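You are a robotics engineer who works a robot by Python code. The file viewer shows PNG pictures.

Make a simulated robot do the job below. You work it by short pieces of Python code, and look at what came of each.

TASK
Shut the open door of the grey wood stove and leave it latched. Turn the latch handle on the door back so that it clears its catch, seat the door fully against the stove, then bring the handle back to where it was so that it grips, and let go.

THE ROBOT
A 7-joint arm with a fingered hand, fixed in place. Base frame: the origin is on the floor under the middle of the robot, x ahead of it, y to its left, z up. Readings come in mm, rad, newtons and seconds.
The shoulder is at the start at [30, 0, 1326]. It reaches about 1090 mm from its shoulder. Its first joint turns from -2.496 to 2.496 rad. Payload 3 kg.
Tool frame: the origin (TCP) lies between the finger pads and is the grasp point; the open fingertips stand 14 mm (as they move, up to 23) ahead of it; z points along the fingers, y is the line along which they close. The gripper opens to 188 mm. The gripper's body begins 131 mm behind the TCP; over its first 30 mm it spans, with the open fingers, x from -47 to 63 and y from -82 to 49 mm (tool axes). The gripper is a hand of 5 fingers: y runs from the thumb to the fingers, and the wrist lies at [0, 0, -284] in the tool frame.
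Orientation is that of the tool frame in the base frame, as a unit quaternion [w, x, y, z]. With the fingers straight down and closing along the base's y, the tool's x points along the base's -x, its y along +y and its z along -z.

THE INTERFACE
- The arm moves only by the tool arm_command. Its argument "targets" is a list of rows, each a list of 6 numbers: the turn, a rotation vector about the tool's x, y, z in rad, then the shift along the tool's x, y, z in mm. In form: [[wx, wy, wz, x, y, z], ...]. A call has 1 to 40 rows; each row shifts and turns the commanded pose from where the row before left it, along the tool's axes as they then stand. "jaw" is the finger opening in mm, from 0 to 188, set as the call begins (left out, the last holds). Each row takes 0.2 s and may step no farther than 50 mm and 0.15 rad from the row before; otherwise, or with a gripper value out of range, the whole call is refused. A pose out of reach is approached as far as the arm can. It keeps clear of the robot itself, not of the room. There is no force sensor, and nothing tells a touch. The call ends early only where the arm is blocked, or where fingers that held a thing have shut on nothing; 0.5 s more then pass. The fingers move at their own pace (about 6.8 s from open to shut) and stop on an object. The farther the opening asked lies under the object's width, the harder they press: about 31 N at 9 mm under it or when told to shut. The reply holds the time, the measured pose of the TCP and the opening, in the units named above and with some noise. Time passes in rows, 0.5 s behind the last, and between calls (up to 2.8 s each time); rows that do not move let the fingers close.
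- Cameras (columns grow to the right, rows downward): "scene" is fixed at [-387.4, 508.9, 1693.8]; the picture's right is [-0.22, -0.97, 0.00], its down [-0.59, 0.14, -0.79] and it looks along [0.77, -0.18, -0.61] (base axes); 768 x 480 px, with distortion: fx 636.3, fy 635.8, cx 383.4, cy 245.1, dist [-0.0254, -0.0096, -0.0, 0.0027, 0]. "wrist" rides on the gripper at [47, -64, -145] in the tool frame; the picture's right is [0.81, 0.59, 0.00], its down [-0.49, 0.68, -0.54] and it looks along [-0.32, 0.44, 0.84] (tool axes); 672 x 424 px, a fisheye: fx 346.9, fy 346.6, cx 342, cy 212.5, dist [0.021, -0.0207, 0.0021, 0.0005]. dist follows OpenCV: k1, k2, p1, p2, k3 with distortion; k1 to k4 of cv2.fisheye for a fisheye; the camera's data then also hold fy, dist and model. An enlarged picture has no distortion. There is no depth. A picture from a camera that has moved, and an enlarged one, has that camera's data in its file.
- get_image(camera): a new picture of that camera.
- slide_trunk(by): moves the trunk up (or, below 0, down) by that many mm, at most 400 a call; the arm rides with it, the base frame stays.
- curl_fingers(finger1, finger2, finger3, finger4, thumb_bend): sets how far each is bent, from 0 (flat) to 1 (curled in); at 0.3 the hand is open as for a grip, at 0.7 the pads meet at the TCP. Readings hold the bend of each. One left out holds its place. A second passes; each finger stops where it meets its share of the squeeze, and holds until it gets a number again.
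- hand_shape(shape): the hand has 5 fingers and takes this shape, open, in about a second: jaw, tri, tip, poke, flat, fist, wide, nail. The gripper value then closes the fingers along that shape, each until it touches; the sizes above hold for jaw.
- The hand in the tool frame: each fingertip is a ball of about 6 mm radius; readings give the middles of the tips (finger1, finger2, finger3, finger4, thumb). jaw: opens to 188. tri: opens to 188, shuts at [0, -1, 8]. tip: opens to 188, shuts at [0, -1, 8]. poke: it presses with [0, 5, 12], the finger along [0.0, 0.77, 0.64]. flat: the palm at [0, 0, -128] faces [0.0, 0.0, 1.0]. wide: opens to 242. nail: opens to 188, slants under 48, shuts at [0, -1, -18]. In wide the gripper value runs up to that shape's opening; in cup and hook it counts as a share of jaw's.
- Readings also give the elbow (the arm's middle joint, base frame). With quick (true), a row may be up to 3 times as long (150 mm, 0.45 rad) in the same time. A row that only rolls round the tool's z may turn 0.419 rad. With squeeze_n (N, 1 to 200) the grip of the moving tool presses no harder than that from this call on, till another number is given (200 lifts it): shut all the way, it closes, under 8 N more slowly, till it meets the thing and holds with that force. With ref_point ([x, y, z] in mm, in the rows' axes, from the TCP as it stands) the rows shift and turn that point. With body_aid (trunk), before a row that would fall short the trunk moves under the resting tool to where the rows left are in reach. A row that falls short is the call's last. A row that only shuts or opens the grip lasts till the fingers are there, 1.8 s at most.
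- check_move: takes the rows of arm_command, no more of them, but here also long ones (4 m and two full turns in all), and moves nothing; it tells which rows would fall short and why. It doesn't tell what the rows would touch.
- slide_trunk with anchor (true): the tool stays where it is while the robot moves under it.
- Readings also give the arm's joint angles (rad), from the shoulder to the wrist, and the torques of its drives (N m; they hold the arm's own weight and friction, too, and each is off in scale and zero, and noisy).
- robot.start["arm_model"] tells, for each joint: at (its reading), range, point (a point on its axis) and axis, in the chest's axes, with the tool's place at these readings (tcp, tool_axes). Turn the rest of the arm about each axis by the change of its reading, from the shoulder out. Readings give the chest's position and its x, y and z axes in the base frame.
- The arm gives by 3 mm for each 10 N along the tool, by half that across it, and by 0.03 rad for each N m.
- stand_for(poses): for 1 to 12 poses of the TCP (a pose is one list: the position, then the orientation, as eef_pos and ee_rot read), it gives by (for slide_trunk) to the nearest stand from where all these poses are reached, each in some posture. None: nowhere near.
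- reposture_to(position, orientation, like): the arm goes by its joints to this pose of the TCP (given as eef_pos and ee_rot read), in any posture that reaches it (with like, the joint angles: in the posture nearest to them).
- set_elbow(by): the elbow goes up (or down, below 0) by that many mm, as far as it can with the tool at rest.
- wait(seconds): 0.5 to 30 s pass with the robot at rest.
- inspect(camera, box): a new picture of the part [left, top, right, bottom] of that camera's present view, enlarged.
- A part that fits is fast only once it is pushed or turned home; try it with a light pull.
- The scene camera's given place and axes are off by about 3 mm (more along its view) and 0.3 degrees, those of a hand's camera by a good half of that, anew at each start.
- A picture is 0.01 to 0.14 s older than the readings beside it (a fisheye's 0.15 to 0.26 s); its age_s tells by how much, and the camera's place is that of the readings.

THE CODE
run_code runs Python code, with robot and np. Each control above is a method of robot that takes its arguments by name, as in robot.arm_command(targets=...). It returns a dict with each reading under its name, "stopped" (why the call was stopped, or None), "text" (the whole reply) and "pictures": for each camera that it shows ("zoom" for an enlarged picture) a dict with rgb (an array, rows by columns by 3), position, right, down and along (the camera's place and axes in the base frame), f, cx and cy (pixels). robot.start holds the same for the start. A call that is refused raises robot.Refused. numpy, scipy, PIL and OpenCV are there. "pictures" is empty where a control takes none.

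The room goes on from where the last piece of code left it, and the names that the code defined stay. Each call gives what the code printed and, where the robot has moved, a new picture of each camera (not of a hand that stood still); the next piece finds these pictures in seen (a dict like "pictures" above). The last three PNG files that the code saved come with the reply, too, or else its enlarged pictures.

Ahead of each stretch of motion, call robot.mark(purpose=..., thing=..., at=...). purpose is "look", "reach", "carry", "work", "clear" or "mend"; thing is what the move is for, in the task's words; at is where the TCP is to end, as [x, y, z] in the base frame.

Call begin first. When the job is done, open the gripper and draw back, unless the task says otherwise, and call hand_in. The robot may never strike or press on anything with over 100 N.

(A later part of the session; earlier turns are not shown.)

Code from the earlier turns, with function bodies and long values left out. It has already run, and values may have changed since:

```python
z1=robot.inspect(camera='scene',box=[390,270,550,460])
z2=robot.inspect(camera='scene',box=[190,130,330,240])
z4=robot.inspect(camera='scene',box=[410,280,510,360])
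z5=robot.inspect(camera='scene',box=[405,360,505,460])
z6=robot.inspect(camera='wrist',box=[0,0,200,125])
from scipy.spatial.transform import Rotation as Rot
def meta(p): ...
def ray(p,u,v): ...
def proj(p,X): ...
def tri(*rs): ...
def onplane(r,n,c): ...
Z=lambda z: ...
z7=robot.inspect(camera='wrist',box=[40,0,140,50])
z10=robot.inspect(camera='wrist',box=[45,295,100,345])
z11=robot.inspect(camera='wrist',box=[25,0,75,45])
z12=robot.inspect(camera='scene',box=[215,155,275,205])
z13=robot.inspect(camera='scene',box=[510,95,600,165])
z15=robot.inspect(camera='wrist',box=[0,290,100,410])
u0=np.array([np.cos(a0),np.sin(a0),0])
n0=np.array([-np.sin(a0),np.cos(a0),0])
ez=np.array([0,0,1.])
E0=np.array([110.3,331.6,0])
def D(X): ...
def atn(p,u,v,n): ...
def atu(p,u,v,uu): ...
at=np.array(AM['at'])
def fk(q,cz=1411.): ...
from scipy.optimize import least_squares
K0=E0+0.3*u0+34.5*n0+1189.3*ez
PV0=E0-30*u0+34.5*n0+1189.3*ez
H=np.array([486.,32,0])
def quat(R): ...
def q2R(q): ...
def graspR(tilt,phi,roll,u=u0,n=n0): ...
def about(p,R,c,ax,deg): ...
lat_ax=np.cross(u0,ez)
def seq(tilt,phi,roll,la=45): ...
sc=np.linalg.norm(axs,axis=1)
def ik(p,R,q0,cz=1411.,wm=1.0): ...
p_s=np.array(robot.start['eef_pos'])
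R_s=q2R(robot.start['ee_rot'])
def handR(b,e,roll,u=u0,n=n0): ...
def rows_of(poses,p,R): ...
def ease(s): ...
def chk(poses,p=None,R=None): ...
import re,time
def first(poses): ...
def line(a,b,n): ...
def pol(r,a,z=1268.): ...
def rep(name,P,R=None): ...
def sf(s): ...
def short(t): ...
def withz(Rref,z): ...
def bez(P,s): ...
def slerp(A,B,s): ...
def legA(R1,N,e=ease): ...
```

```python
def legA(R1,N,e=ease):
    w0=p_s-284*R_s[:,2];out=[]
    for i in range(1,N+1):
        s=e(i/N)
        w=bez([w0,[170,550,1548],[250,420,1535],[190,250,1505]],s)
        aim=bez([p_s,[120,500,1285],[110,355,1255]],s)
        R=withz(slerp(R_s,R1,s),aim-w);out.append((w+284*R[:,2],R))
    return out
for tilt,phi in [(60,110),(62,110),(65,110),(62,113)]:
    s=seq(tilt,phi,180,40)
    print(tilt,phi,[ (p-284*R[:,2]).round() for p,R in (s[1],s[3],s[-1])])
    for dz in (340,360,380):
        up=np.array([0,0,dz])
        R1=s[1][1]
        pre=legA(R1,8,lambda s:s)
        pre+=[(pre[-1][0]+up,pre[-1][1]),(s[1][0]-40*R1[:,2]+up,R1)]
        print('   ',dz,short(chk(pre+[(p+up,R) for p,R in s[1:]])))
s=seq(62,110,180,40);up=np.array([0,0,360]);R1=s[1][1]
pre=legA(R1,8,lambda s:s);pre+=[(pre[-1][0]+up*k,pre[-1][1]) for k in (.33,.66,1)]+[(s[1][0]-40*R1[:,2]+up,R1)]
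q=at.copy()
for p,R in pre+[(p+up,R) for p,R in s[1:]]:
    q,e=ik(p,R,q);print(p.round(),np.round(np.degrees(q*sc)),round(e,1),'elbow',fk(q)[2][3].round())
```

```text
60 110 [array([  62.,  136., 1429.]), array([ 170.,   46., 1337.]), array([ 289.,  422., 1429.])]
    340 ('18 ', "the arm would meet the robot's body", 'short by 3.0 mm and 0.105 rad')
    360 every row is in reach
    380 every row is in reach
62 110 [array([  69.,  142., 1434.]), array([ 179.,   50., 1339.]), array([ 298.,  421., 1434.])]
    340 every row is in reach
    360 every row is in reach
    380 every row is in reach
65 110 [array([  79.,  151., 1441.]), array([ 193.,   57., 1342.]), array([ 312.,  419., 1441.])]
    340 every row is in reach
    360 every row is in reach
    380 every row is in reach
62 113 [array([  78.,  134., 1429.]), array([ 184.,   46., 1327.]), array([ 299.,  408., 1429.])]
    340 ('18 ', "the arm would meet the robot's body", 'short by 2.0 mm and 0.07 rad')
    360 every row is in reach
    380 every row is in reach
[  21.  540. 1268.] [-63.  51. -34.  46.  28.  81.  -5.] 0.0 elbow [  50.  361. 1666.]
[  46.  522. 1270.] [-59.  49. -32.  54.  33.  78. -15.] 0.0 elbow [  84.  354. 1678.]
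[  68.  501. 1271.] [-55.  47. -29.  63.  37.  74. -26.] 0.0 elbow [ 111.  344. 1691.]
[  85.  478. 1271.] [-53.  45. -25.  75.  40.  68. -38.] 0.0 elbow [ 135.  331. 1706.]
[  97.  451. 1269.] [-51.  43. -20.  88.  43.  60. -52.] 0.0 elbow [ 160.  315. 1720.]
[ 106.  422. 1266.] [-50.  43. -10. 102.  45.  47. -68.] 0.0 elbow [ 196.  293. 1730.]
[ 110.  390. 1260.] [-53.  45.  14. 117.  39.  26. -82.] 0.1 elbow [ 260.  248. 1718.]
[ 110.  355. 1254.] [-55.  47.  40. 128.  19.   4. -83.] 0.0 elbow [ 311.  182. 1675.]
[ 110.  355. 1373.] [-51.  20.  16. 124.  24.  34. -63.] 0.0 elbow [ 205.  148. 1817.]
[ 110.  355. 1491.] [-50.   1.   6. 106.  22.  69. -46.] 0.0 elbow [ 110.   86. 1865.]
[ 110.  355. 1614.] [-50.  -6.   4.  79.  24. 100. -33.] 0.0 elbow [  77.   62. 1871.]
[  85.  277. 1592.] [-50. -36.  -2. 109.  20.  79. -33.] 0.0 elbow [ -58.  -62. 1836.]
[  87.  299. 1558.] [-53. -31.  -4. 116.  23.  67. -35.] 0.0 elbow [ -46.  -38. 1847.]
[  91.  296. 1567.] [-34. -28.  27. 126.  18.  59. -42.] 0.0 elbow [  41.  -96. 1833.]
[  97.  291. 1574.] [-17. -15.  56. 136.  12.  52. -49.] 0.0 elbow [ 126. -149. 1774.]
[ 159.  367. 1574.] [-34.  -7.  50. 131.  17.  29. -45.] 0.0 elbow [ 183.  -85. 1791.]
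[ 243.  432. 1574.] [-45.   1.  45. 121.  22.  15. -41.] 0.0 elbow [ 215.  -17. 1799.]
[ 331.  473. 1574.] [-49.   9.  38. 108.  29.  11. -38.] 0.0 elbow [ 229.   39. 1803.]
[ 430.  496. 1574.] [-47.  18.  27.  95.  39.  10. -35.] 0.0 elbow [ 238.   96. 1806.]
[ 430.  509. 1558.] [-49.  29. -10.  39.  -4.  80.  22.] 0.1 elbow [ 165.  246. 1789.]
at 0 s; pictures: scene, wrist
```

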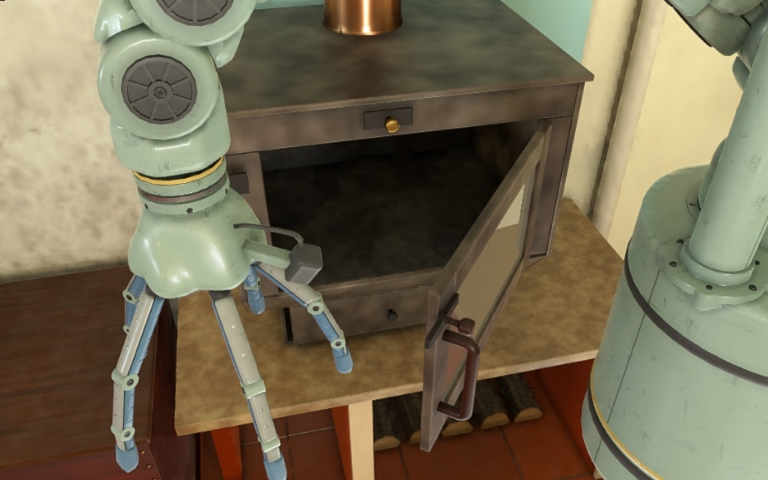

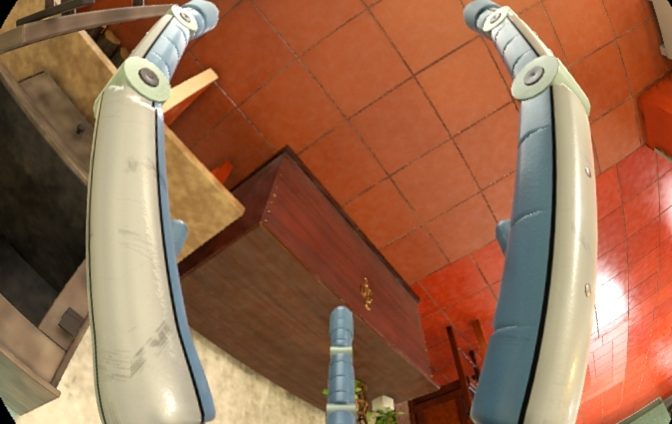

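```python
from scipy.optimize import brentq
def finger2d(op):
    rt=op/2+6; b=0.7-0.4*op/188
    def J(a):
        an=np.radians([a,a-60*b,a-93*b]);L=np.array([70,47,45.])
        return np.vstack([[33,-135],np.array([33,-135])+np.cumsum(np.stack([L*np.sin(an),L*np.cos(an)],1),0)])
    return J(brentq(lambda a:J(a)[-1,0]-rt,0,70))
def handpts(p,R,op):
    J=finger2d(op);out=[];rad=[]
    for a in np.radians([-18,54,126,198,-90]):
        for k,(r0,r1) in enumerate([(10,10),(10,9),(8,6)]):
            for s in np.linspace(0,1,8):
                r,z=J[k]*(1-s)+J[k+1]*s;out.append([r*np.cos(a),r*np.sin(a),z]);rad.append(r0*(1-s)+r1*s)
    out+=[[47,-64,-150],[0,0,-160],[0,0,-220],[0,0,-284]];rad+=[28,55,50,60]
    return np.array(out)@R.T+p,np.array(rad)
def boxd(X,lo,hi):
    d=np.maximum(np.array(lo)-X,X-np.array(hi));return np.linalg.norm(np.maximum(d,0),axis=1)+np.minimum(d.max(1),0)
def clear0(p,R,op):
    X,r=handpts(p,R,op);Xd=np.stack([(X-E0)@u0,(X-E0)@n0,X[:,2]],1)
    return [round(float(v),1) for v in ((boxd(Xd,[-480,-15,920],[0,0,1221])-r).min(),(boxd(Xd,[-40,3,1182],[45,9.4,1197])-r).min(),(np.linalg.norm(X-K0,axis=1)-11-r).min())]
def legA(R1,N,e=ease):
    w0=p_s-284*R_s[:,2];out=[]
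    for i in range(1,N+1):
        s=e(i/N)
        w=bez([w0,[170,550,1552],[250,420,1550],[185,235,1518]],s)
        aim=bez([p_s,[115,490,1300],[100,340,1268]],s)
        R=withz(slerp(R_s,R1,s),aim-w);out.append((w+284*R[:,2],R))
    return out
s=seq(62,110,180,40);up=np.array([0,0,370]);R1=s[1][1]
A=legA(R1,22)
for i,(p,R) in enumerate(A): print(i,p.round(),clear0(p,R,max(40,188-24*0.2*i)))
print(short(chk(A+[(A[-1][0]+up,A[-1][1]),(s[1][0]-40*R1[:,2]+up,R1)]+[(p+up,R) for p,R in s[1:]])))
for op in (44,38,34,21):
    print(op,[clear0(s[1][0]-d*R1[:,2],R1,op) for d in (40,20,10,0)])
print(finger2d(188),finger2d(20))
```

```text
0 [  -3.  552. 1268.] [163.5, 131.6, 170.5]
1 [   4.  549. 1269.] [158.1, 127.3, 166.4]
2 [  11.  544. 1269.] [151.5, 122.1, 161.4]
3 [  20.  538. 1270.] [143.8, 116.3, 155.5]
4 [  29.  531. 1272.] [135.4, 110.1, 149.0]
5 [  38.  523. 1274.] [126.3, 103.6, 142.0]
6 [  47.  514. 1275.] [116.7, 97.0, 134.5]
7 [  56.  504. 1277.] [106.7, 90.4, 126.6]
8 [  64.  493. 1279.] [96.5, 83.9, 118.3]
9 [  72.  481. 1280.] [86.1, 77.6, 109.7]
10 [  79.  469. 1281.] [75.7, 71.5, 100.7]
11 [  85.  456. 1282.] [65.5, 65.9, 91.5]
12 [  91.  443. 1282.] [55.9, 61.0, 82.1]
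13 [  95.  429. 1281.] [46.9, 56.5, 72.7]
14 [  97.  415. 1279.] [38.5, 52.1, 63.6]
15 [  99.  402. 1278.] [31.1, 48.1, 55.1]
16 [ 101.  389. 1276.] [26.1, 44.5, 47.4]
17 [ 101.  376. 1274.] [24.2, 41.8, 41.0]
18 [ 101.  365. 1272.] [23.3, 40.3, 36.1]
19 [ 101.  355. 1271.] [16.2, 40.1, 32.7]
20 [ 101.  347. 1269.] [10.9, 40.6, 30.9]
21 [ 100.  340. 1268.] [8.1, 37.7, 30.2]
every row is in reach
44 [[24.4, 33.5, 30.3], [11.7, 15.9, 16.4], [6.1, 6.4, 12.2], [0.7, -2.6, 11.1]]
38 [[26.9, 35.2, 29.2], [14.4, 16.6, 14.3], [8.6, 7.1, 9.5], [2.5, -2.4, 8.0]]
34 [[28.6, 36.3, 28.6], [16.2, 17.3, 13.1], [10.0, 7.9, 7.8], [3.8, -1.0, 6.0]]
21 [[34.6, 39.3, 27.5], [21.4, 20.9, 9.9], [14.9, 12.3, 3.0], [8.4, 5.2, -0.5]]
[[  33.    -135.   ]
 [  76.072  -79.82 ]
 [  92.128  -35.648]
 [ 100.       8.658]] [[  33.    -135.   ]
 [  58.897  -69.967]
 [  44.581  -25.2  ]
 [  16.       9.558]]
at 0 s; pictures: scene, wrist
```

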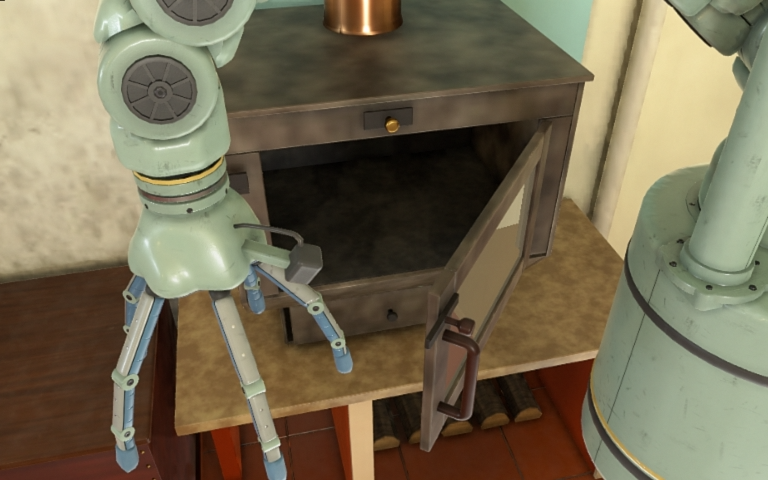

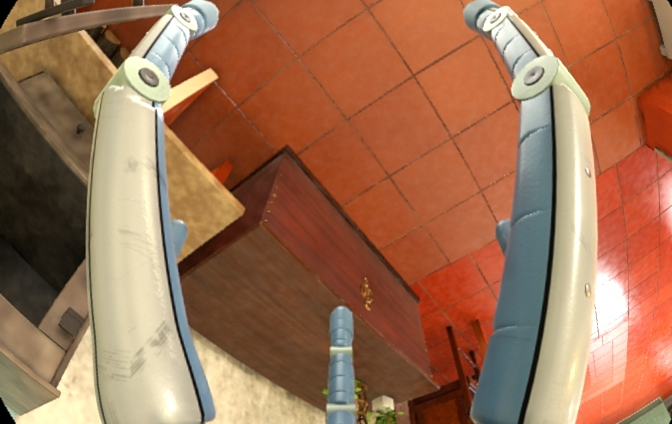

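```python
def legA(R1,N,e=ease):
    w0=p_s-284*R_s[:,2];out=[]
    for i in range(1,N+1):
        s=e(i/N)
        w=bez([w0,[170,550,1552],[245,420,1550],[185,255,1528]],s)
        aim=bez([p_s,[110,490,1290],[100,360,1279]],s)
        R=withz(slerp(R_s,R1,s),aim-w);out.append((w+284*R[:,2],R))
    return out
A=legA(R1,22)
q=at.copy()
for i,(p,R) in enumerate(A):
    q,e=ik(p,R,q)
    if i>12: print(i,p.round(),clear0(p,R,max(40,188-24*0.2*i)),np.round(np.degrees(q*sc)))
for dz in (350,365,380):
    up=np.array([0,0,dz])
    print(dz,short(chk(A+[(A[-1][0]+up,A[-1][1]),(s[1][0]-40*R1[:,2]+up,R1)]+[(p+up,R) for p,R in s[1:]])))
```

```text
13 [  93.  438. 1284.] [53.4, 60.3, 80.4] [-52.  41. -16.  93.  43.  58. -56.]
14 [  96.  426. 1283.] [46.2, 56.5, 72.7] [-51.  40. -12.  99.  44.  53. -62.]
15 [  98.  414. 1283.] [39.7, 53.0, 65.4] [-51.  40.  -8. 106.  45.  47. -69.]
16 [ 100.  402. 1282.] [34.0, 50.0, 58.8] [-51.  40.  -2. 112.  45.  40. -76.]
17 [ 100.  392. 1281.] [29.8, 47.7, 53.2] [-51.  41.   6. 118.  44.  32. -82.]
18 [ 101.  382. 1280.] [27.4, 45.8, 48.6] [-52.  42.  16. 122.  40.  24. -86.]
19 [ 100.  373. 1279.] [26.6, 44.7, 45.2] [-53.  42.  25. 126.  35.  16. -87.]
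20 [ 100.  366. 1279.] [26.8, 44.4, 43.0] [-54.  43.  31. 128.  30.  11. -86.]
21 [ 100.  360. 1278.] [25.1, 44.5, 41.9] [-55.  43.  35. 130.  26.   7. -85.]
350 every row is in reach
365 every row is in reach
380 every row is in reach
at 0 s; pictures: scene, wrist
```

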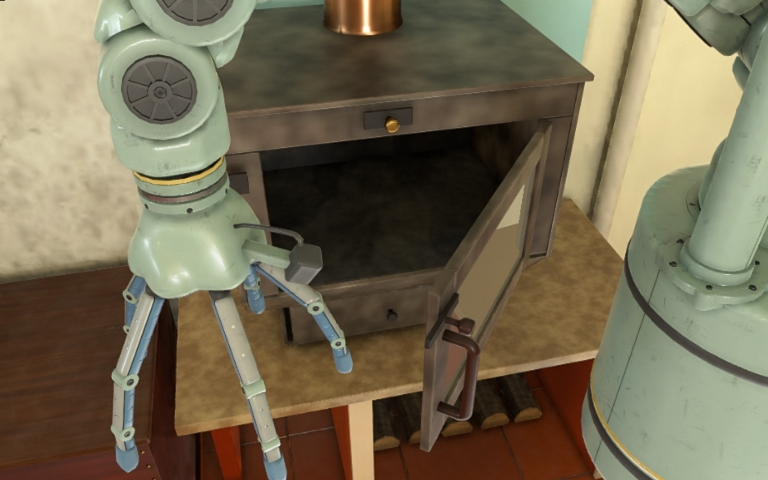

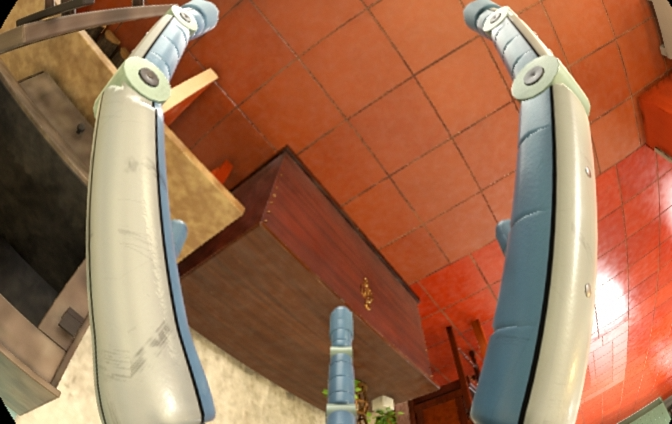

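```python
cmd=[p_s.copy(),R_s.copy()]
def show(r):
    print('stopped',r['stopped'],'t',r['t'],'pos',r['eef_pos'],'w',r['gripper_width'],'q',np.round(np.degrees(np.array(r['joint angles'])*sc)),'chest',r['chest position'],'elbow',r['elbow'])
    print(' err',np.array(r['eef_pos'])-cmd[0],'rot',Rot.from_matrix(q2R(r['ee_rot'])@cmd[1].T).as_rotvec(),'tq',r['joint torques'])
    print(' tips',r['fingertips'],r['bend'])
def go(poses,**kw):
    r=robot.arm_command(targets=rows_of(poses,*cmd),**kw)
    cmd[0],cmd[1]=poses[-1][0].copy(),poses[-1][1].copy()
    show(r);return r
robot.mark(purpose='reach',thing='latch handle on the stove door',at=[float(v) for v in A[-1][0]])
r=go(A,jaw=33)
print(r['text'])
```

```text
stopped None t 4.9 pos [100.0, 360.2, 1278.7] w 32.8 q [-54.  10.  19. 140.  22.  25. -59.] chest [-0.2, 0.1, 1411.0] elbow [186.7, 130.8, 1727.6]
 err [ 0.214 -0.065  0.328] rot [ 0.005 -0.002 -0.002] tq [-1.21, -8.17, -0.55, -1.19, 0.52, -0.01, 0.1]
 tips [[21.5, -7.6, 7.1], [13.6, 18.3, 7.3], [-13.8, 17.9, 6.9], [-20.8, -6.9, 6.7], [-0.1, -21.9, 8.1]] [0.63, 0.63, 0.63, 0.63, 0.63]
t: 4.9
eef_pos: [100.0, 360.2, 1278.7]
ee_rot: [-0.155, 0.007, 0.969, 0.193]
gripper_width: 32.8
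shape: jaw
bend: [0.63, 0.63, 0.63, 0.63, 0.63]
fingertips: [[21.5, -7.6, 7.1], [13.6, 18.3, 7.3], [-13.8, 17.9, 6.9], [-20.8, -6.9, 6.7], [-0.1, -21.9, 8.1]]
joint angles: [-0.934, 0.058, 0.169, 0.613, 0.379, 0.145, -1.037]
joint torques: [-1.21, -8.17, -0.55, -1.19, 0.52, -0.01, 0.1]
elbow: [186.7, 130.8, 1727.6]
joints allow a turn about the tool's z of: [1.92, -3.142]
trunk travel left (down, up): [-434.0, 56.0]
chest position: [-0.2, 0.1, 1411.0]
chest axes: [[1.0, 0.0, 0.0001], [0.0, 1.0, 0.0], [-0.0001, 0.0, 1.0]]
at 5 s; pictures: scene, wrist
```

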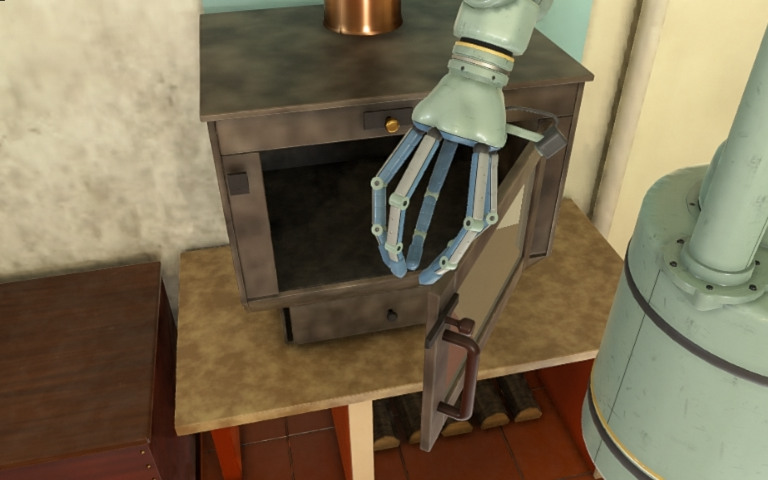

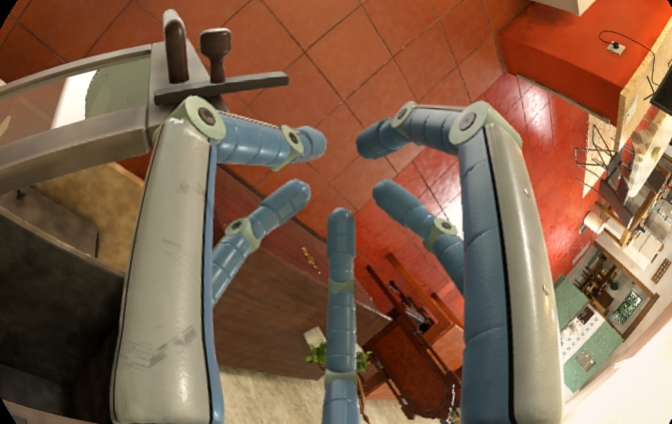

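```python
S1=seen['scene'];W1=seen['wrist']
y1=Z(robot.inspect(camera='wrist',box=[150,20,295,115]))
y2=Z(robot.inspect(camera='wrist',box=[150,25,240,110]))
y3=Z(robot.inspect(camera='scene',box=[200,140,290,210]))
for y in (y1,y2,y3): print(meta(y))
```

```text
{'position': array([  93.3,  242.9, 1395.7]), 'right': array([-0.727,  0.508,  0.462]), 'down': array([0.681, 0.446, 0.581]), 'along': array([ 0.089,  0.737, -0.67 ]), 'f': 1204.3, 'cx': 840.3, 'cy': 932.2, 'age_s': 0.213}
{'position': array([  93.3,  242.9, 1395.7]), 'right': array([-0.727,  0.508,  0.462]), 'down': array([0.681, 0.446, 0.581]), 'along': array([ 0.089,  0.737, -0.67 ]), 'f': 1761.3, 'cx': 1220.3, 'cy': 1208.1, 'age_s': 0.213}
{'position': array([-387.4,  508.9, 1693.8]), 'right': array([-0.222, -0.975,  0.   ]), 'down': array([-0.592,  0.135, -0.794]), 'along': array([ 0.774, -0.177, -0.608]), 'f': 4335.3, 'cx': 1330.9, 'cy': 719.6, 'age_s': 0.038}
at 5 s; pictures: 168_zoom.png, 169_zoom.png, 170_zoom.png
```

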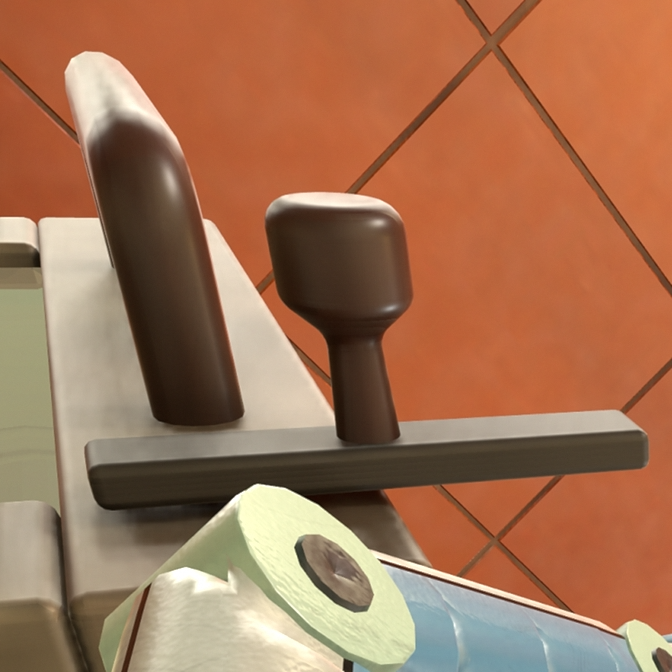

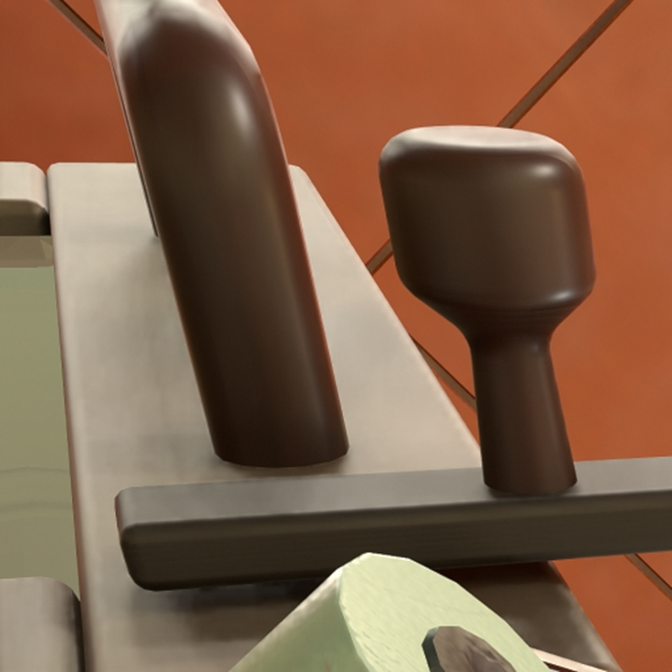

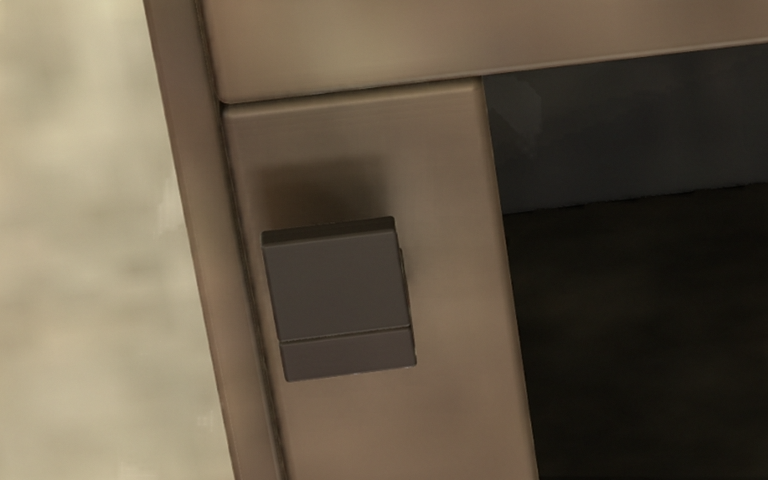

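```python
def T(name,*rs):
    X,e=tri(*rs);print(name,X,D(X),e);return X
a=T('tip top outer',ray(Z(z4),207,364),ray(Z(z7),316,226),ray(y1,646,429))
T('tip top outer ww',ray(Z(z7),316,226),ray(y1,646,429))
T('tip top inner',ray(Z(z4),175,355),ray(Z(z7),331,274),ray(y1,647,468))
T('tip bot outer',ray(Z(z4),205,417),ray(Z(z7),378,239),ray(y1,619,409))
b=T('tail top outer',ray(Z(z4),378,81),ray(Z(z6),177,420),ray(y1,90,466))
T('tail top outer ww',ray(Z(z6),177,420),ray(y1,90,466))
T('tail bot outer',ray(Z(z4),375,133),ray(y1,86,440))
T('knob',ray(Z(z4),425,279),ray(Z(z6),245,352),ray(y1,339,258))
T('knob ww',ray(Z(z6),245,352),ray(y1,339,258))
T('neck',ray(Z(z4),372,260),ray(Z(z11),265,112),ray(y1,355,340))
T('stem base',ray(Z(z4),300,238),ray(y1,368,436))
T('door bot outer',ray(Z(z5),262,441),ray(Z(z6),556,502),ray(y1,211,218))
print(np.degrees(np.arctan2(*(a-b)[[1,0]])))
for px in [(480,140),(379,170),(585,170),(400,280),(596,275),(468,335),(552,335)]: print(px,D(onplane(ray(y2,*px),ez,1189.3)))
print('stile inner',atn(y1,57,470,0),'edge',atn(y1,385,490,0))
def graspR2(tilt,phi,u=u0,n=n0):
    t,p=np.radians([tilt,phi])
    z=-(np.cos(t)*n+np.sin(t)*(np.cos(p)*u+np.sin(p)*ez))
    y=-n-(-n@z)*z;y/=np.linalg.norm(y)
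    return np.stack([np.cross(y,z),y,z],1)
def seq2(tilt,phi,la=40,dep=6):
    R=graspR2(tilt,phi);p=K0-dep*R[:,2]
    out=[(p-40*R[:,2],R),(p,R)]
    for a in (la/2,la): out.append(about(p,R,PV0,lat_ax,a))
    pl,Rl=out[-1]
    for s in (12,25,37,49.5): out.append(about(pl,Rl,H,-ez,s))
    out.append(about(p,R,H,-ez,49.5))
    return out
s=seq2(62,110)
for dz in (350,365,380):
    up=np.array([0,0,dz])
    print(dz,short(chk([(cmd[0]+up,cmd[1])]+[(p+up,R) for p,R in s],*cmd)))
print([clear0(s[1][0]-(d+3)*s[1][1][:,2],s[1][1],33) for d in (40,20,10,0)])
```

```text
tip top outer [  77.5    346.357 1183.811] [  34.686    9.513 1183.811] [4.3, 1.8, 2.8]
tip top outer ww [  76.519  344.726 1181.61 ] [  34.403   11.394 1181.61 ] [0.3, 0.3]
tip top inner [  81.966  351.461 1183.683] [  34.493    2.734 1183.683] [3.7, 1.2, 2.7]
tip bot outer [  77.48   346.214 1170.027] [  34.61     9.635 1170.027] [4.1, 2.1, 2.4]
tail top outer [ 144.912  290.487 1183.226] [ -52.869    9.653 1183.226] [4.9, 1.9, 3.3]
tail top outer ww [ 144.258  288.234 1180.776] [ -53.8     11.806 1180.776] [0.5, 0.5]
tail bot outer [ 145.876  290.663 1169.631] [ -53.5      8.902 1169.631] [3.7, 3.7]
knob [  96.286  296.751 1176.967] [ -11.39    35.792 1176.967] [4.6, 1.9, 3.1]
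knob ww [  95.47   294.491 1174.519] [ -12.201   38.054 1174.519] [0.4, 0.4]
neck [ 102.971  305.379 1177.326] [ -11.049   24.883 1177.326] [4.5, 2.4, 2.6]
stem base [ 114.157  317.113 1176.09 ] [ -12.2      8.713 1176.09 ] [3.4, 3.4]
door bot outer [119.17  324.252 914.427] [-11.518   0.016 914.427] [2.6, 0.4, 2.2]
140.34864059612227
(480, 140) [ -13.576   48.122 1189.3  ]
(379, 170) [ -23.148   45.64  1189.3  ]
(585, 170) [  -4.125   45.561 1189.3  ]
(400, 280) [ -23.222   36.198 1189.3  ]
(596, 275) [  -4.437   36.155 1189.3  ]
(468, 335) [ -17.844   31.013 1189.3  ]
(552, 335) [  -9.671   30.695 1189.3  ]
stile inner [ -60.675   -0.    1142.042] edge [  -9.787    0.    1166.856]
350 every row is in reach
365 every row is in reach
380 every row is in reach
[[30.1, 31.9, 26.7], [19.2, 14.1, 11.5], [13.7, 6.7, 6.7], [7.4, 1.4, 5.6]]
at 5 s; pictures: scene, wrist
```

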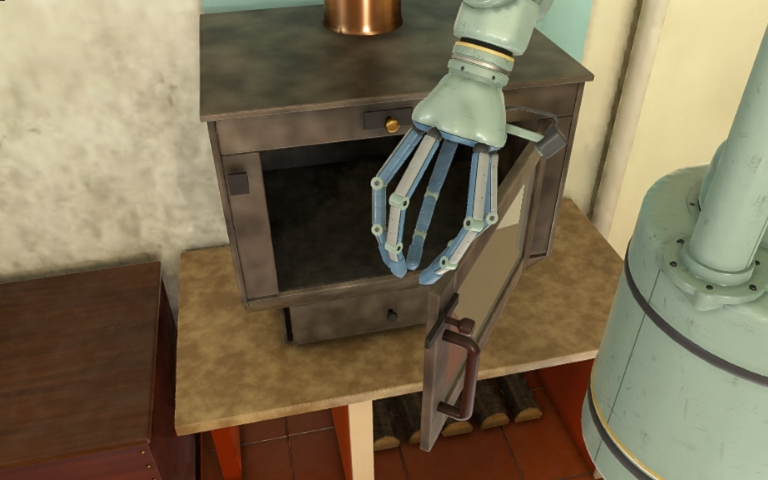

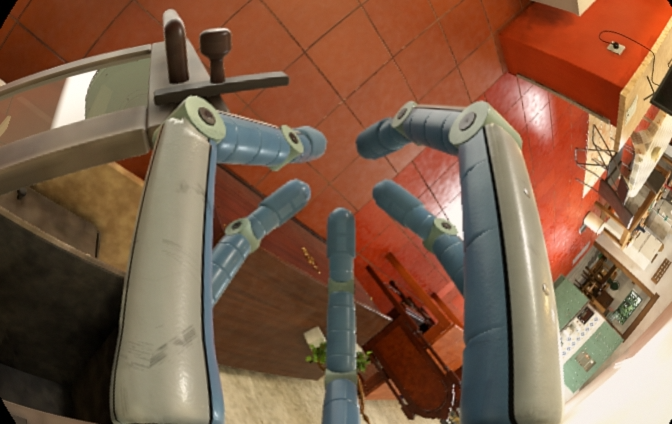

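```python
K0=np.array([95.8,295.4,1175.5]);E0=np.array([119.2,323.6,0]);PV0=K0-32*u0
H=np.array([505.,17,0])
s=seq2(62,110,42)
for dz in (365,380,395):
    up=np.array([0,0,dz])
    print(dz,short(chk([(cmd[0]+up,cmd[1])]+[(p+up,R) for p,R in s],*cmd)))
y4=Z(robot.inspect(camera='scene',box=[370,230,470,300]))
y5=Z(robot.inspect(camera='wrist',box=[270,110,415,240]))
r1=r
```

```text
365 every row is in reach
380 every row is in reach
395 ('1 ', 'joint 6 at its end (1 is at the shoulder)', 'short by 7.0 mm and 0.0 rad')
at 5 s; pictures: scene, wrist, 178_zoom.png, 179_zoom.png
```

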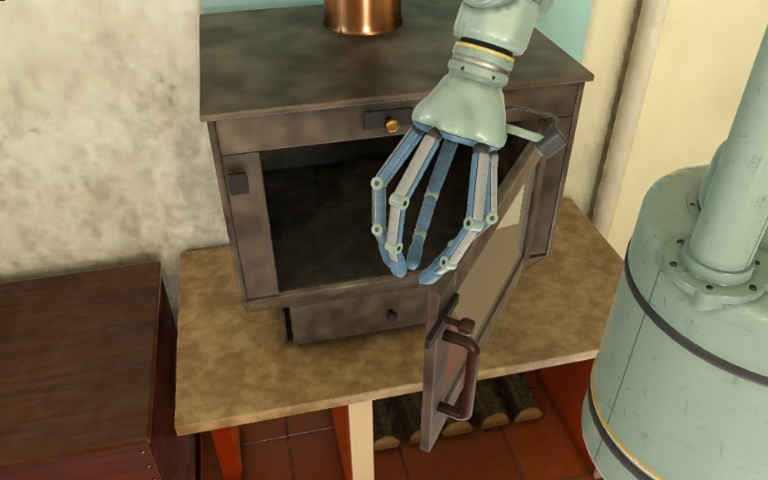

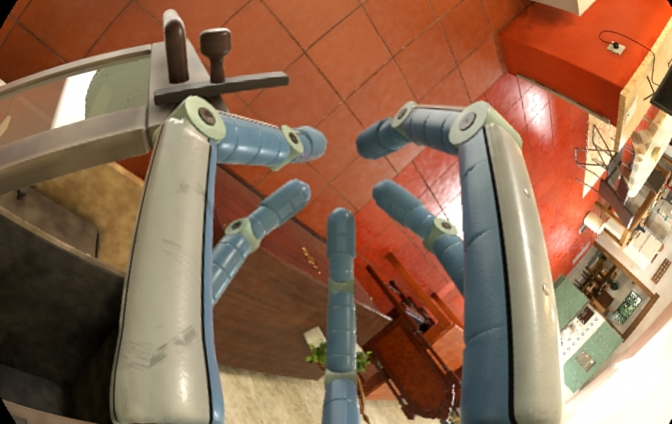

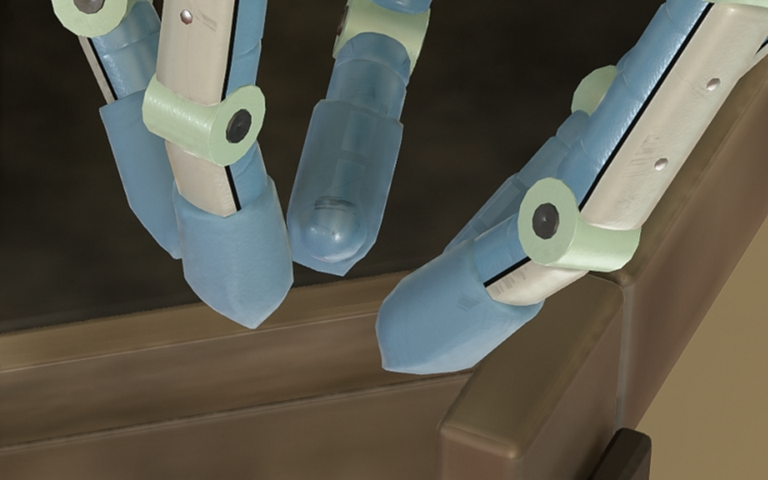

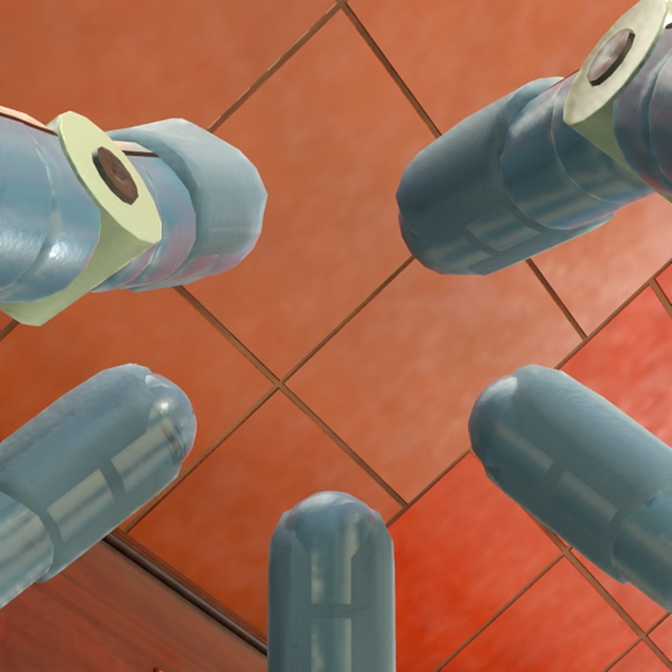

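```python
def tipsW(r): return np.array(r['fingertips'])@q2R(r['ee_rot']).T+np.array(r['eef_pos'])
print(proj(y4,tipsW(r1)),y4['f']);print(proj(y5,tipsW(r1)),y5['f'])
robot.mark(purpose='reach',thing='latch handle on the stove door',at=[float(v) for v in cmd[0]])
r=robot.slide_trunk(by=-375,anchor=True);show(r);print(r['text'])
```

```text
[[452.999 347.661]
 [277.085 294.583]
 [228.665 228.479]
 [361.817 244.401]
 [488.907 319.795]] 4361.0
[[463.158 217.995]
 [530.664 429.457]
 [333.771 546.15 ]
 [155.091 430.867]
 [216.755 224.509]] 1541.1
stopped None t 11.0 pos [99.8, 360.4, 1279.0] w 32.8 q [-47.   2.  -1.  54.  33. 115. -25.] chest [-0.8, 0.3, 1038.7] elbow [92.1, 74.9, 1500.5]
 err [0.014 0.135 0.628] rot [ 0.004  0.    -0.001] tq [-0.97, -6.44, 0.3, -4.72, 0.95, -0.18, 0.03]
 tips [[21.5, -7.6, 7.1], [13.6, 18.3, 7.3], [-13.8, 17.9, 6.9], [-20.8, -6.9, 6.7], [-0.1, -21.9, 8.1]] [0.63, 0.63, 0.63, 0.63, 0.63]
t: 11.0
eef_pos: [99.8, 360.4, 1279.0]
ee_rot: [-0.156, 0.007, 0.969, 0.192]
gripper_width: 32.8
shape: jaw
bend: [0.63, 0.63, 0.63, 0.63, 0.63]
fingertips: [[21.5, -7.6, 7.1], [13.6, 18.3, 7.3], [-13.8, 17.9, 6.9], [-20.8, -6.9, 6.7], [-0.1, -21.9, 8.1]]
joint angles: [-0.822, 0.014, -0.012, 0.234, 0.578, 0.67, -0.44]
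joint torques: [-0.97, -6.44, 0.3, -4.72, 0.95, -0.18, 0.03]
elbow: [92.1, 74.9, 1500.5]
trunk travel left (down, up): [-59.0, 431.0]
chest position: [-0.8, 0.3, 1038.7]
chest axes: [[1.0, 0.0, 0.0], [0.0, 1.0, 0.0], [0.0, 0.0, 1.0]]
at 11 s; pictures: scene, wrist
```

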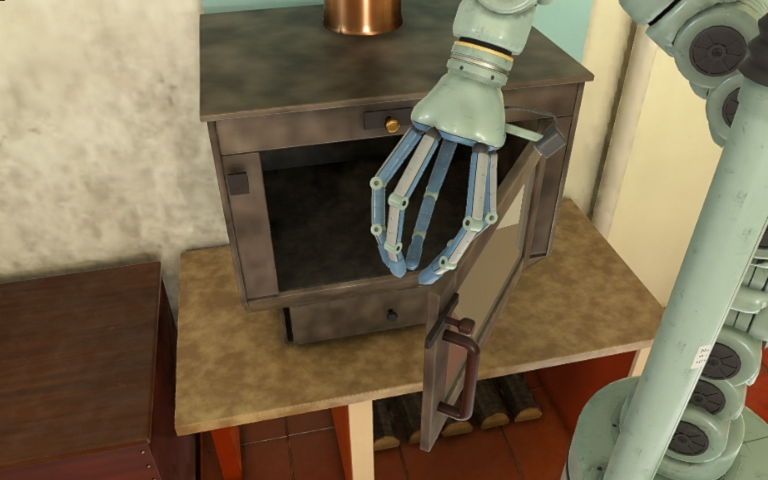

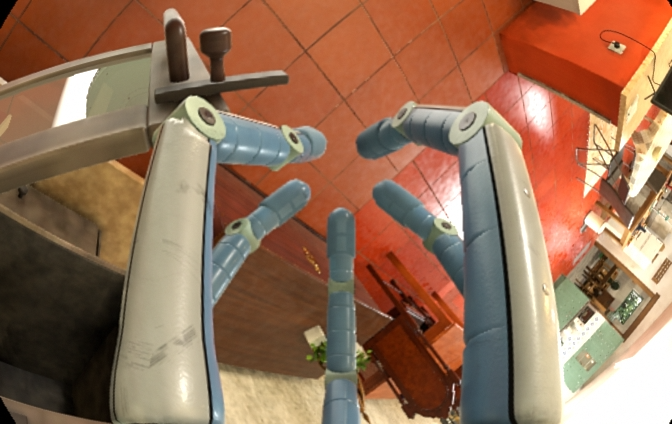

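```python
def isw(p): return abs(p['position'][0]+387.4)>1
def corr(p,c):
    c=c[6:12] if isw(p) else c[:6]
    B=np.stack([p['right'],p['down'],p['along']],1);B2=B@Rot.from_rotvec(c[3:6]).as_matrix()
    o=meta(p);o.update(position=p['position']+B@c[:3],right=B2[:,0],down=B2[:,1],along=B2[:,2]);return o
obs={
 'tto':[(Z(z4),207,364),(Z(z7),316,226),(y1,646,429)],
 'tti':[(Z(z4),175,355),(Z(z7),331,274),(y1,647,468)],
 'tbo':[(Z(z4),205,417),(Z(z7),378,239),(y1,619,409)],
 'tail':[(Z(z4),378,81),(Z(z6),177,420),(y1,90,466)],
 'knob':[(Z(z4),425,279),(Z(z6),245,352),(y1,339,258)],
 'neck':[(Z(z4),372,260),(Z(z11),265,112),(y1,355,340)],
 'dbo':[(Z(z5),262,441),(Z(z6),556,502),(y1,211,218)],
 'dto':[(Z(z4),262,97),(Z(z6),211,443)],
 'dti':[(Z(z4),192,75),(Z(z6),237,484)],
 'ctf':[(Z(z12),400,177),(Z(z10),220,366)],
 'ctb':[(Z(z12),397,158),(Z(z10),206,376)],
 'cb':[(Z(z12),429,367),(Z(z10),369,220)],
 'cs':[(Z(z12),421,312),(Z(z10),328,260)],
 'ctl':[(y3,262,244),(Z(z10),366,431)],
 'ol':[(Z(z2),382,94),(Z(z15),316,75)],
 'rl':[(y3,223,104),(Z(z10),243,569)],
 'drk':[(Z(z1),188,118),(Z(z6),427,659)],
 'topl':[(S1,200,115),(Z(z15),330,190)],
 'topbl':[(S1,200.5,14),(Z(z15),175,277)],
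}
tw=tipsW(r1)
known=[(y4,333,232,tw[3]),(y5,331,540,tw[2]),(y5,517,425,tw[1]),(y5,150,422,tw[3])]
def BA():
    names=list(obs)
    X0=np.array([tri(*[ray(*o) for o in obs[k]])[0] for k in names])
    pri=np.r_[3,3,5,[0.005]*3,1.7,1.7,2.5,[0.003]*3]
    def f(x):
        c=x[:12]*pri;X=x[12:].reshape(-1,3);res=[x[:12]]
        for k,P in zip(names,X):
            for p,u,v in obs[k]:
                o,d=ray(corr(p,c),u,v);res.append(np.cross(d,(P-o)/np.linalg.norm(P-o))/(0.0025 if isw(p) else 0.0008))
        for p,u,v,P in known:
            o,d=ray(corr(p,c),u,v);res.append(np.cross(d,P-o)/0.7)
        return np.concatenate(res)
    s=least_squares(f,np.r_[np.zeros(12),X0.ravel()])
    print('cost',s.cost,'cal',s.x[:12]*pri)
    return s.x[:12]*pri,dict(zip(names,s.x[12:].reshape(-1,3)))
CAL,PT=BA()
for k,v in PT.items(): print(k,v,D(v))
def cray(p,u,v): return ray(corr(p,CAL),u,v)
zt=PT['dto'][2]
for zt in (zt,PT['tto'][2]+25):
    P=lambda p,u,v:onplane(cray(p,u,v),[0,0,1],zt)
    ho=P(Z(z13),367,181);hi=P(Z(z13),310,170);fo=P(Z(z4),262,97);fi=P(Z(z4),192,75)
    print(' hinge outer',ho,'inner',hi,' free outer',fo,'inner',fi,'len',np.linalg.norm(fo-ho),'ang',np.degrees(np.arctan2(*(fo-ho)[[1,0]])))
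```

```text
cost 10.076391874615673 cal [ 2.484  1.448 -7.038 -0.001  0.003  0.004  0.828  1.284 -0.427  0.002
 -0.001  0.001]
tto [  76.425  345.143 1182.831] [  46.698   10.634 1182.831]
tti [  80.82   350.287 1182.674] [  46.586    3.869 1182.674]
tbo [  76.446  345.026 1168.851] [  46.607   10.711 1168.851]
tail [ 144.166  288.717 1182.155] [ -41.465   10.992 1182.155]
knob [  95.36   295.096 1175.39 ] [   0.226   37.159 1175.39 ]
neck [ 102.191  303.856 1175.94 ] [   0.538   26.055 1175.94 ]
dbo [118.18  322.36  908.932] [ -0.003   1.606 908.932]
dto [ 118.94   322.805 1207.989] [  -0.306    0.779 1207.989]
dti [ 126.631  334.525 1209.038] [   1.229  -13.155 1209.038]
ctf [ 465.199  522.287 1195.594] [-140.21  -373.541 1195.594]
ctb [ 471.747  522.352 1195.327] [-145.217 -377.762 1195.327]
cb [ 464.524  522.275 1160.11 ] [-139.697 -373.102 1160.11 ]
cs [ 465.405  522.244 1170.106] [-140.396 -373.639 1170.106]
ctl [ 468.535  551.71  1193.931] [-124.043 -398.35  1193.931]
ol [ 504.095  498.766 1209.583] [-185.177 -380.18  1209.583]
rl [ 506.367  556.717 1209.282] [-150.021 -426.304 1209.282]
drk [624.46  251.156 685.127] [-435.673 -265.942  685.127]
topl [ 499.683  577.186 1282.806] [-131.831 -437.828 1282.806]
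topbl [ 978.223  575.595 1284.227] [-501.779 -741.378 1284.227]
 hinge outer [ 497.45     6.473 1207.989] inner [ 506.307   17.691 1207.989]  free outer [ 118.605  322.941 1207.989] inner [ 127.694  334.173 1207.989] len 493.63568055000025 ang 140.12629405615422
 hinge outer [ 497.739    6.311 1207.831] inner [ 506.598   17.533 1207.831]  free outer [ 118.771  322.882 1207.831] inner [ 127.863  334.117 1207.831] len 493.7954155747259 ang 140.12629405615422
at 11 s; pictures: none, as the robot has not moved
```

```python
a0=np.radians(140.15);u0=np.array([np.cos(a0),np.sin(a0),0]);n0=np.array([-np.sin(a0),np.cos(a0),0]);lat_ax=np.cross(u0,ez)
K0=np.array([95.3,295.2,1175.5]);E0=np.array([118.6,322.8,0]);PV0=K0-32*u0
def clear0(p,R,op):
    X,r=handpts(p,R,op);X=X-3*R[:,2];Xd=np.stack([(X-E0)@u0,(X-E0)@n0,X[:,2]],1)
    return [round(float(v),1) for v in ((boxd(Xd,[-494,-15,908],[0,0,1208])-r).min(),(boxd(Xd,[-42,3,1168.5],[47,10,1183])-r).min(),(np.linalg.norm(X-K0,axis=1)-11-r).min())]
Rg=graspR2(62,110);pg=K0-5*Rg[:,2];ppre=pg-28*Rg[:,2]
N=12
B=[(bez([cmd[0],ppre-45*Rg[:,2]+[8,25,10],ppre],ease(i/N)),slerp(cmd[1],Rg,ease(i/N))) for i in range(1,N+1)]
print([clear0(p,R,33) for p,R in B])
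t=chk(B+seq2(62,110,42)[1:],*cmd);print(t)
if t.startswith('every'):
    robot.mark(purpose='reach',thing='latch handle on the stove door',at=[float(v) for v in pg])
    r=go(B)
```

```text
[[48.8, 71.0, 76.6], [42.8, 67.1, 69.1], [36.3, 61.2, 60.7], [31.0, 54.8, 52.4], [28.7, 48.4, 44.9], [28.7, 43.4, 38.3], [24.2, 39.9, 32.4], [21.8, 37.6, 27.1], [21.7, 31.5, 23.0], [22.8, 26.6, 19.8], [23.7, 23.1, 17.6], [24.4, 20.9, 16.3]]
every row is in reach
stopped None t 13.8 pos [91.5, 276.2, 1204.6] w 32.8 q [-41. -41. -17. 114.  39.  85.  -8.] chest [-0.8, 0.4, 1038.7] elbow [-85.7, -30.1, 1446.3]
 err [-1.616 -0.709  1.72 ] rot [ 0.004 -0.    -0.003] tq [-0.71, -1.0, 0.69, -4.54, 0.84, -0.33, 0.01]
 tips [[21.5, -7.6, 7.1], [13.6, 18.3, 7.3], [-13.8, 17.9, 6.9], [-20.8, -6.9, 6.7], [-0.1, -21.9, 8.1]] [0.63, 0.63, 0.63, 0.63, 0.63]
at 14 s; pictures: scene, wrist
```

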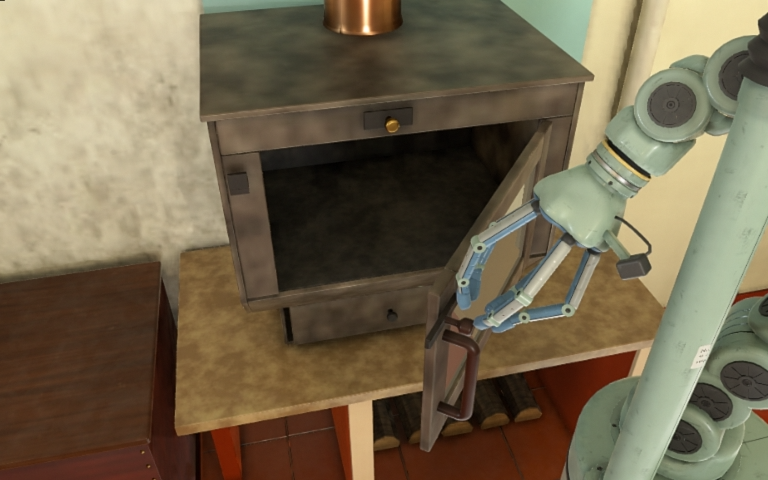

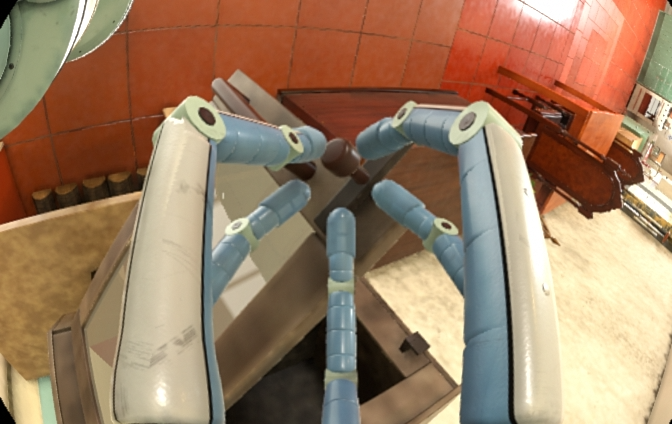

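```python
r2=r;W2=seen['wrist']
y6=Z(robot.inspect(camera='wrist',box=[295,120,400,235]))
y7=Z(robot.inspect(camera='wrist',box=[380,315,450,385]))
y8=Z(robot.inspect(camera='scene',box=[425,270,525,350]))
for y in (y6,y8): print(proj(corr(y,CAL),[K0,PT['tail'],PT['neck']]),proj(corr(y,CAL),tipsW(r2)))
print(proj(corr(y7,CAL),[PT[k] for k in ('ctf','ctb','cb','cs','ctl','ol','rl')]))
```

```text
[[272.346 230.276]
 [178.485 660.486]
 [333.088 281.16 ]] [[433.548 140.695]
 [522.925 415.666]
 [270.768 566.914]
 [ 39.323 416.752]
 [116.636 148.944]]
[[336.982 339.723]
 [290.462 143.32 ]
 [282.927 320.708]] [[425.621 318.509]
 [334.084 207.486]
 [380.303 161.988]
 [486.458 238.902]
 [511.279 335.278]]
[[371.349 339.883]
 [360.477 355.365]
 [259.142 199.109]
 [288.737 239.499]
 [456.013 281.953]
 [278.316 545.594]
 [461.409 423.763]]
at 14 s; pictures: 186_zoom.png, 187_zoom.png, 188_zoom.png
```

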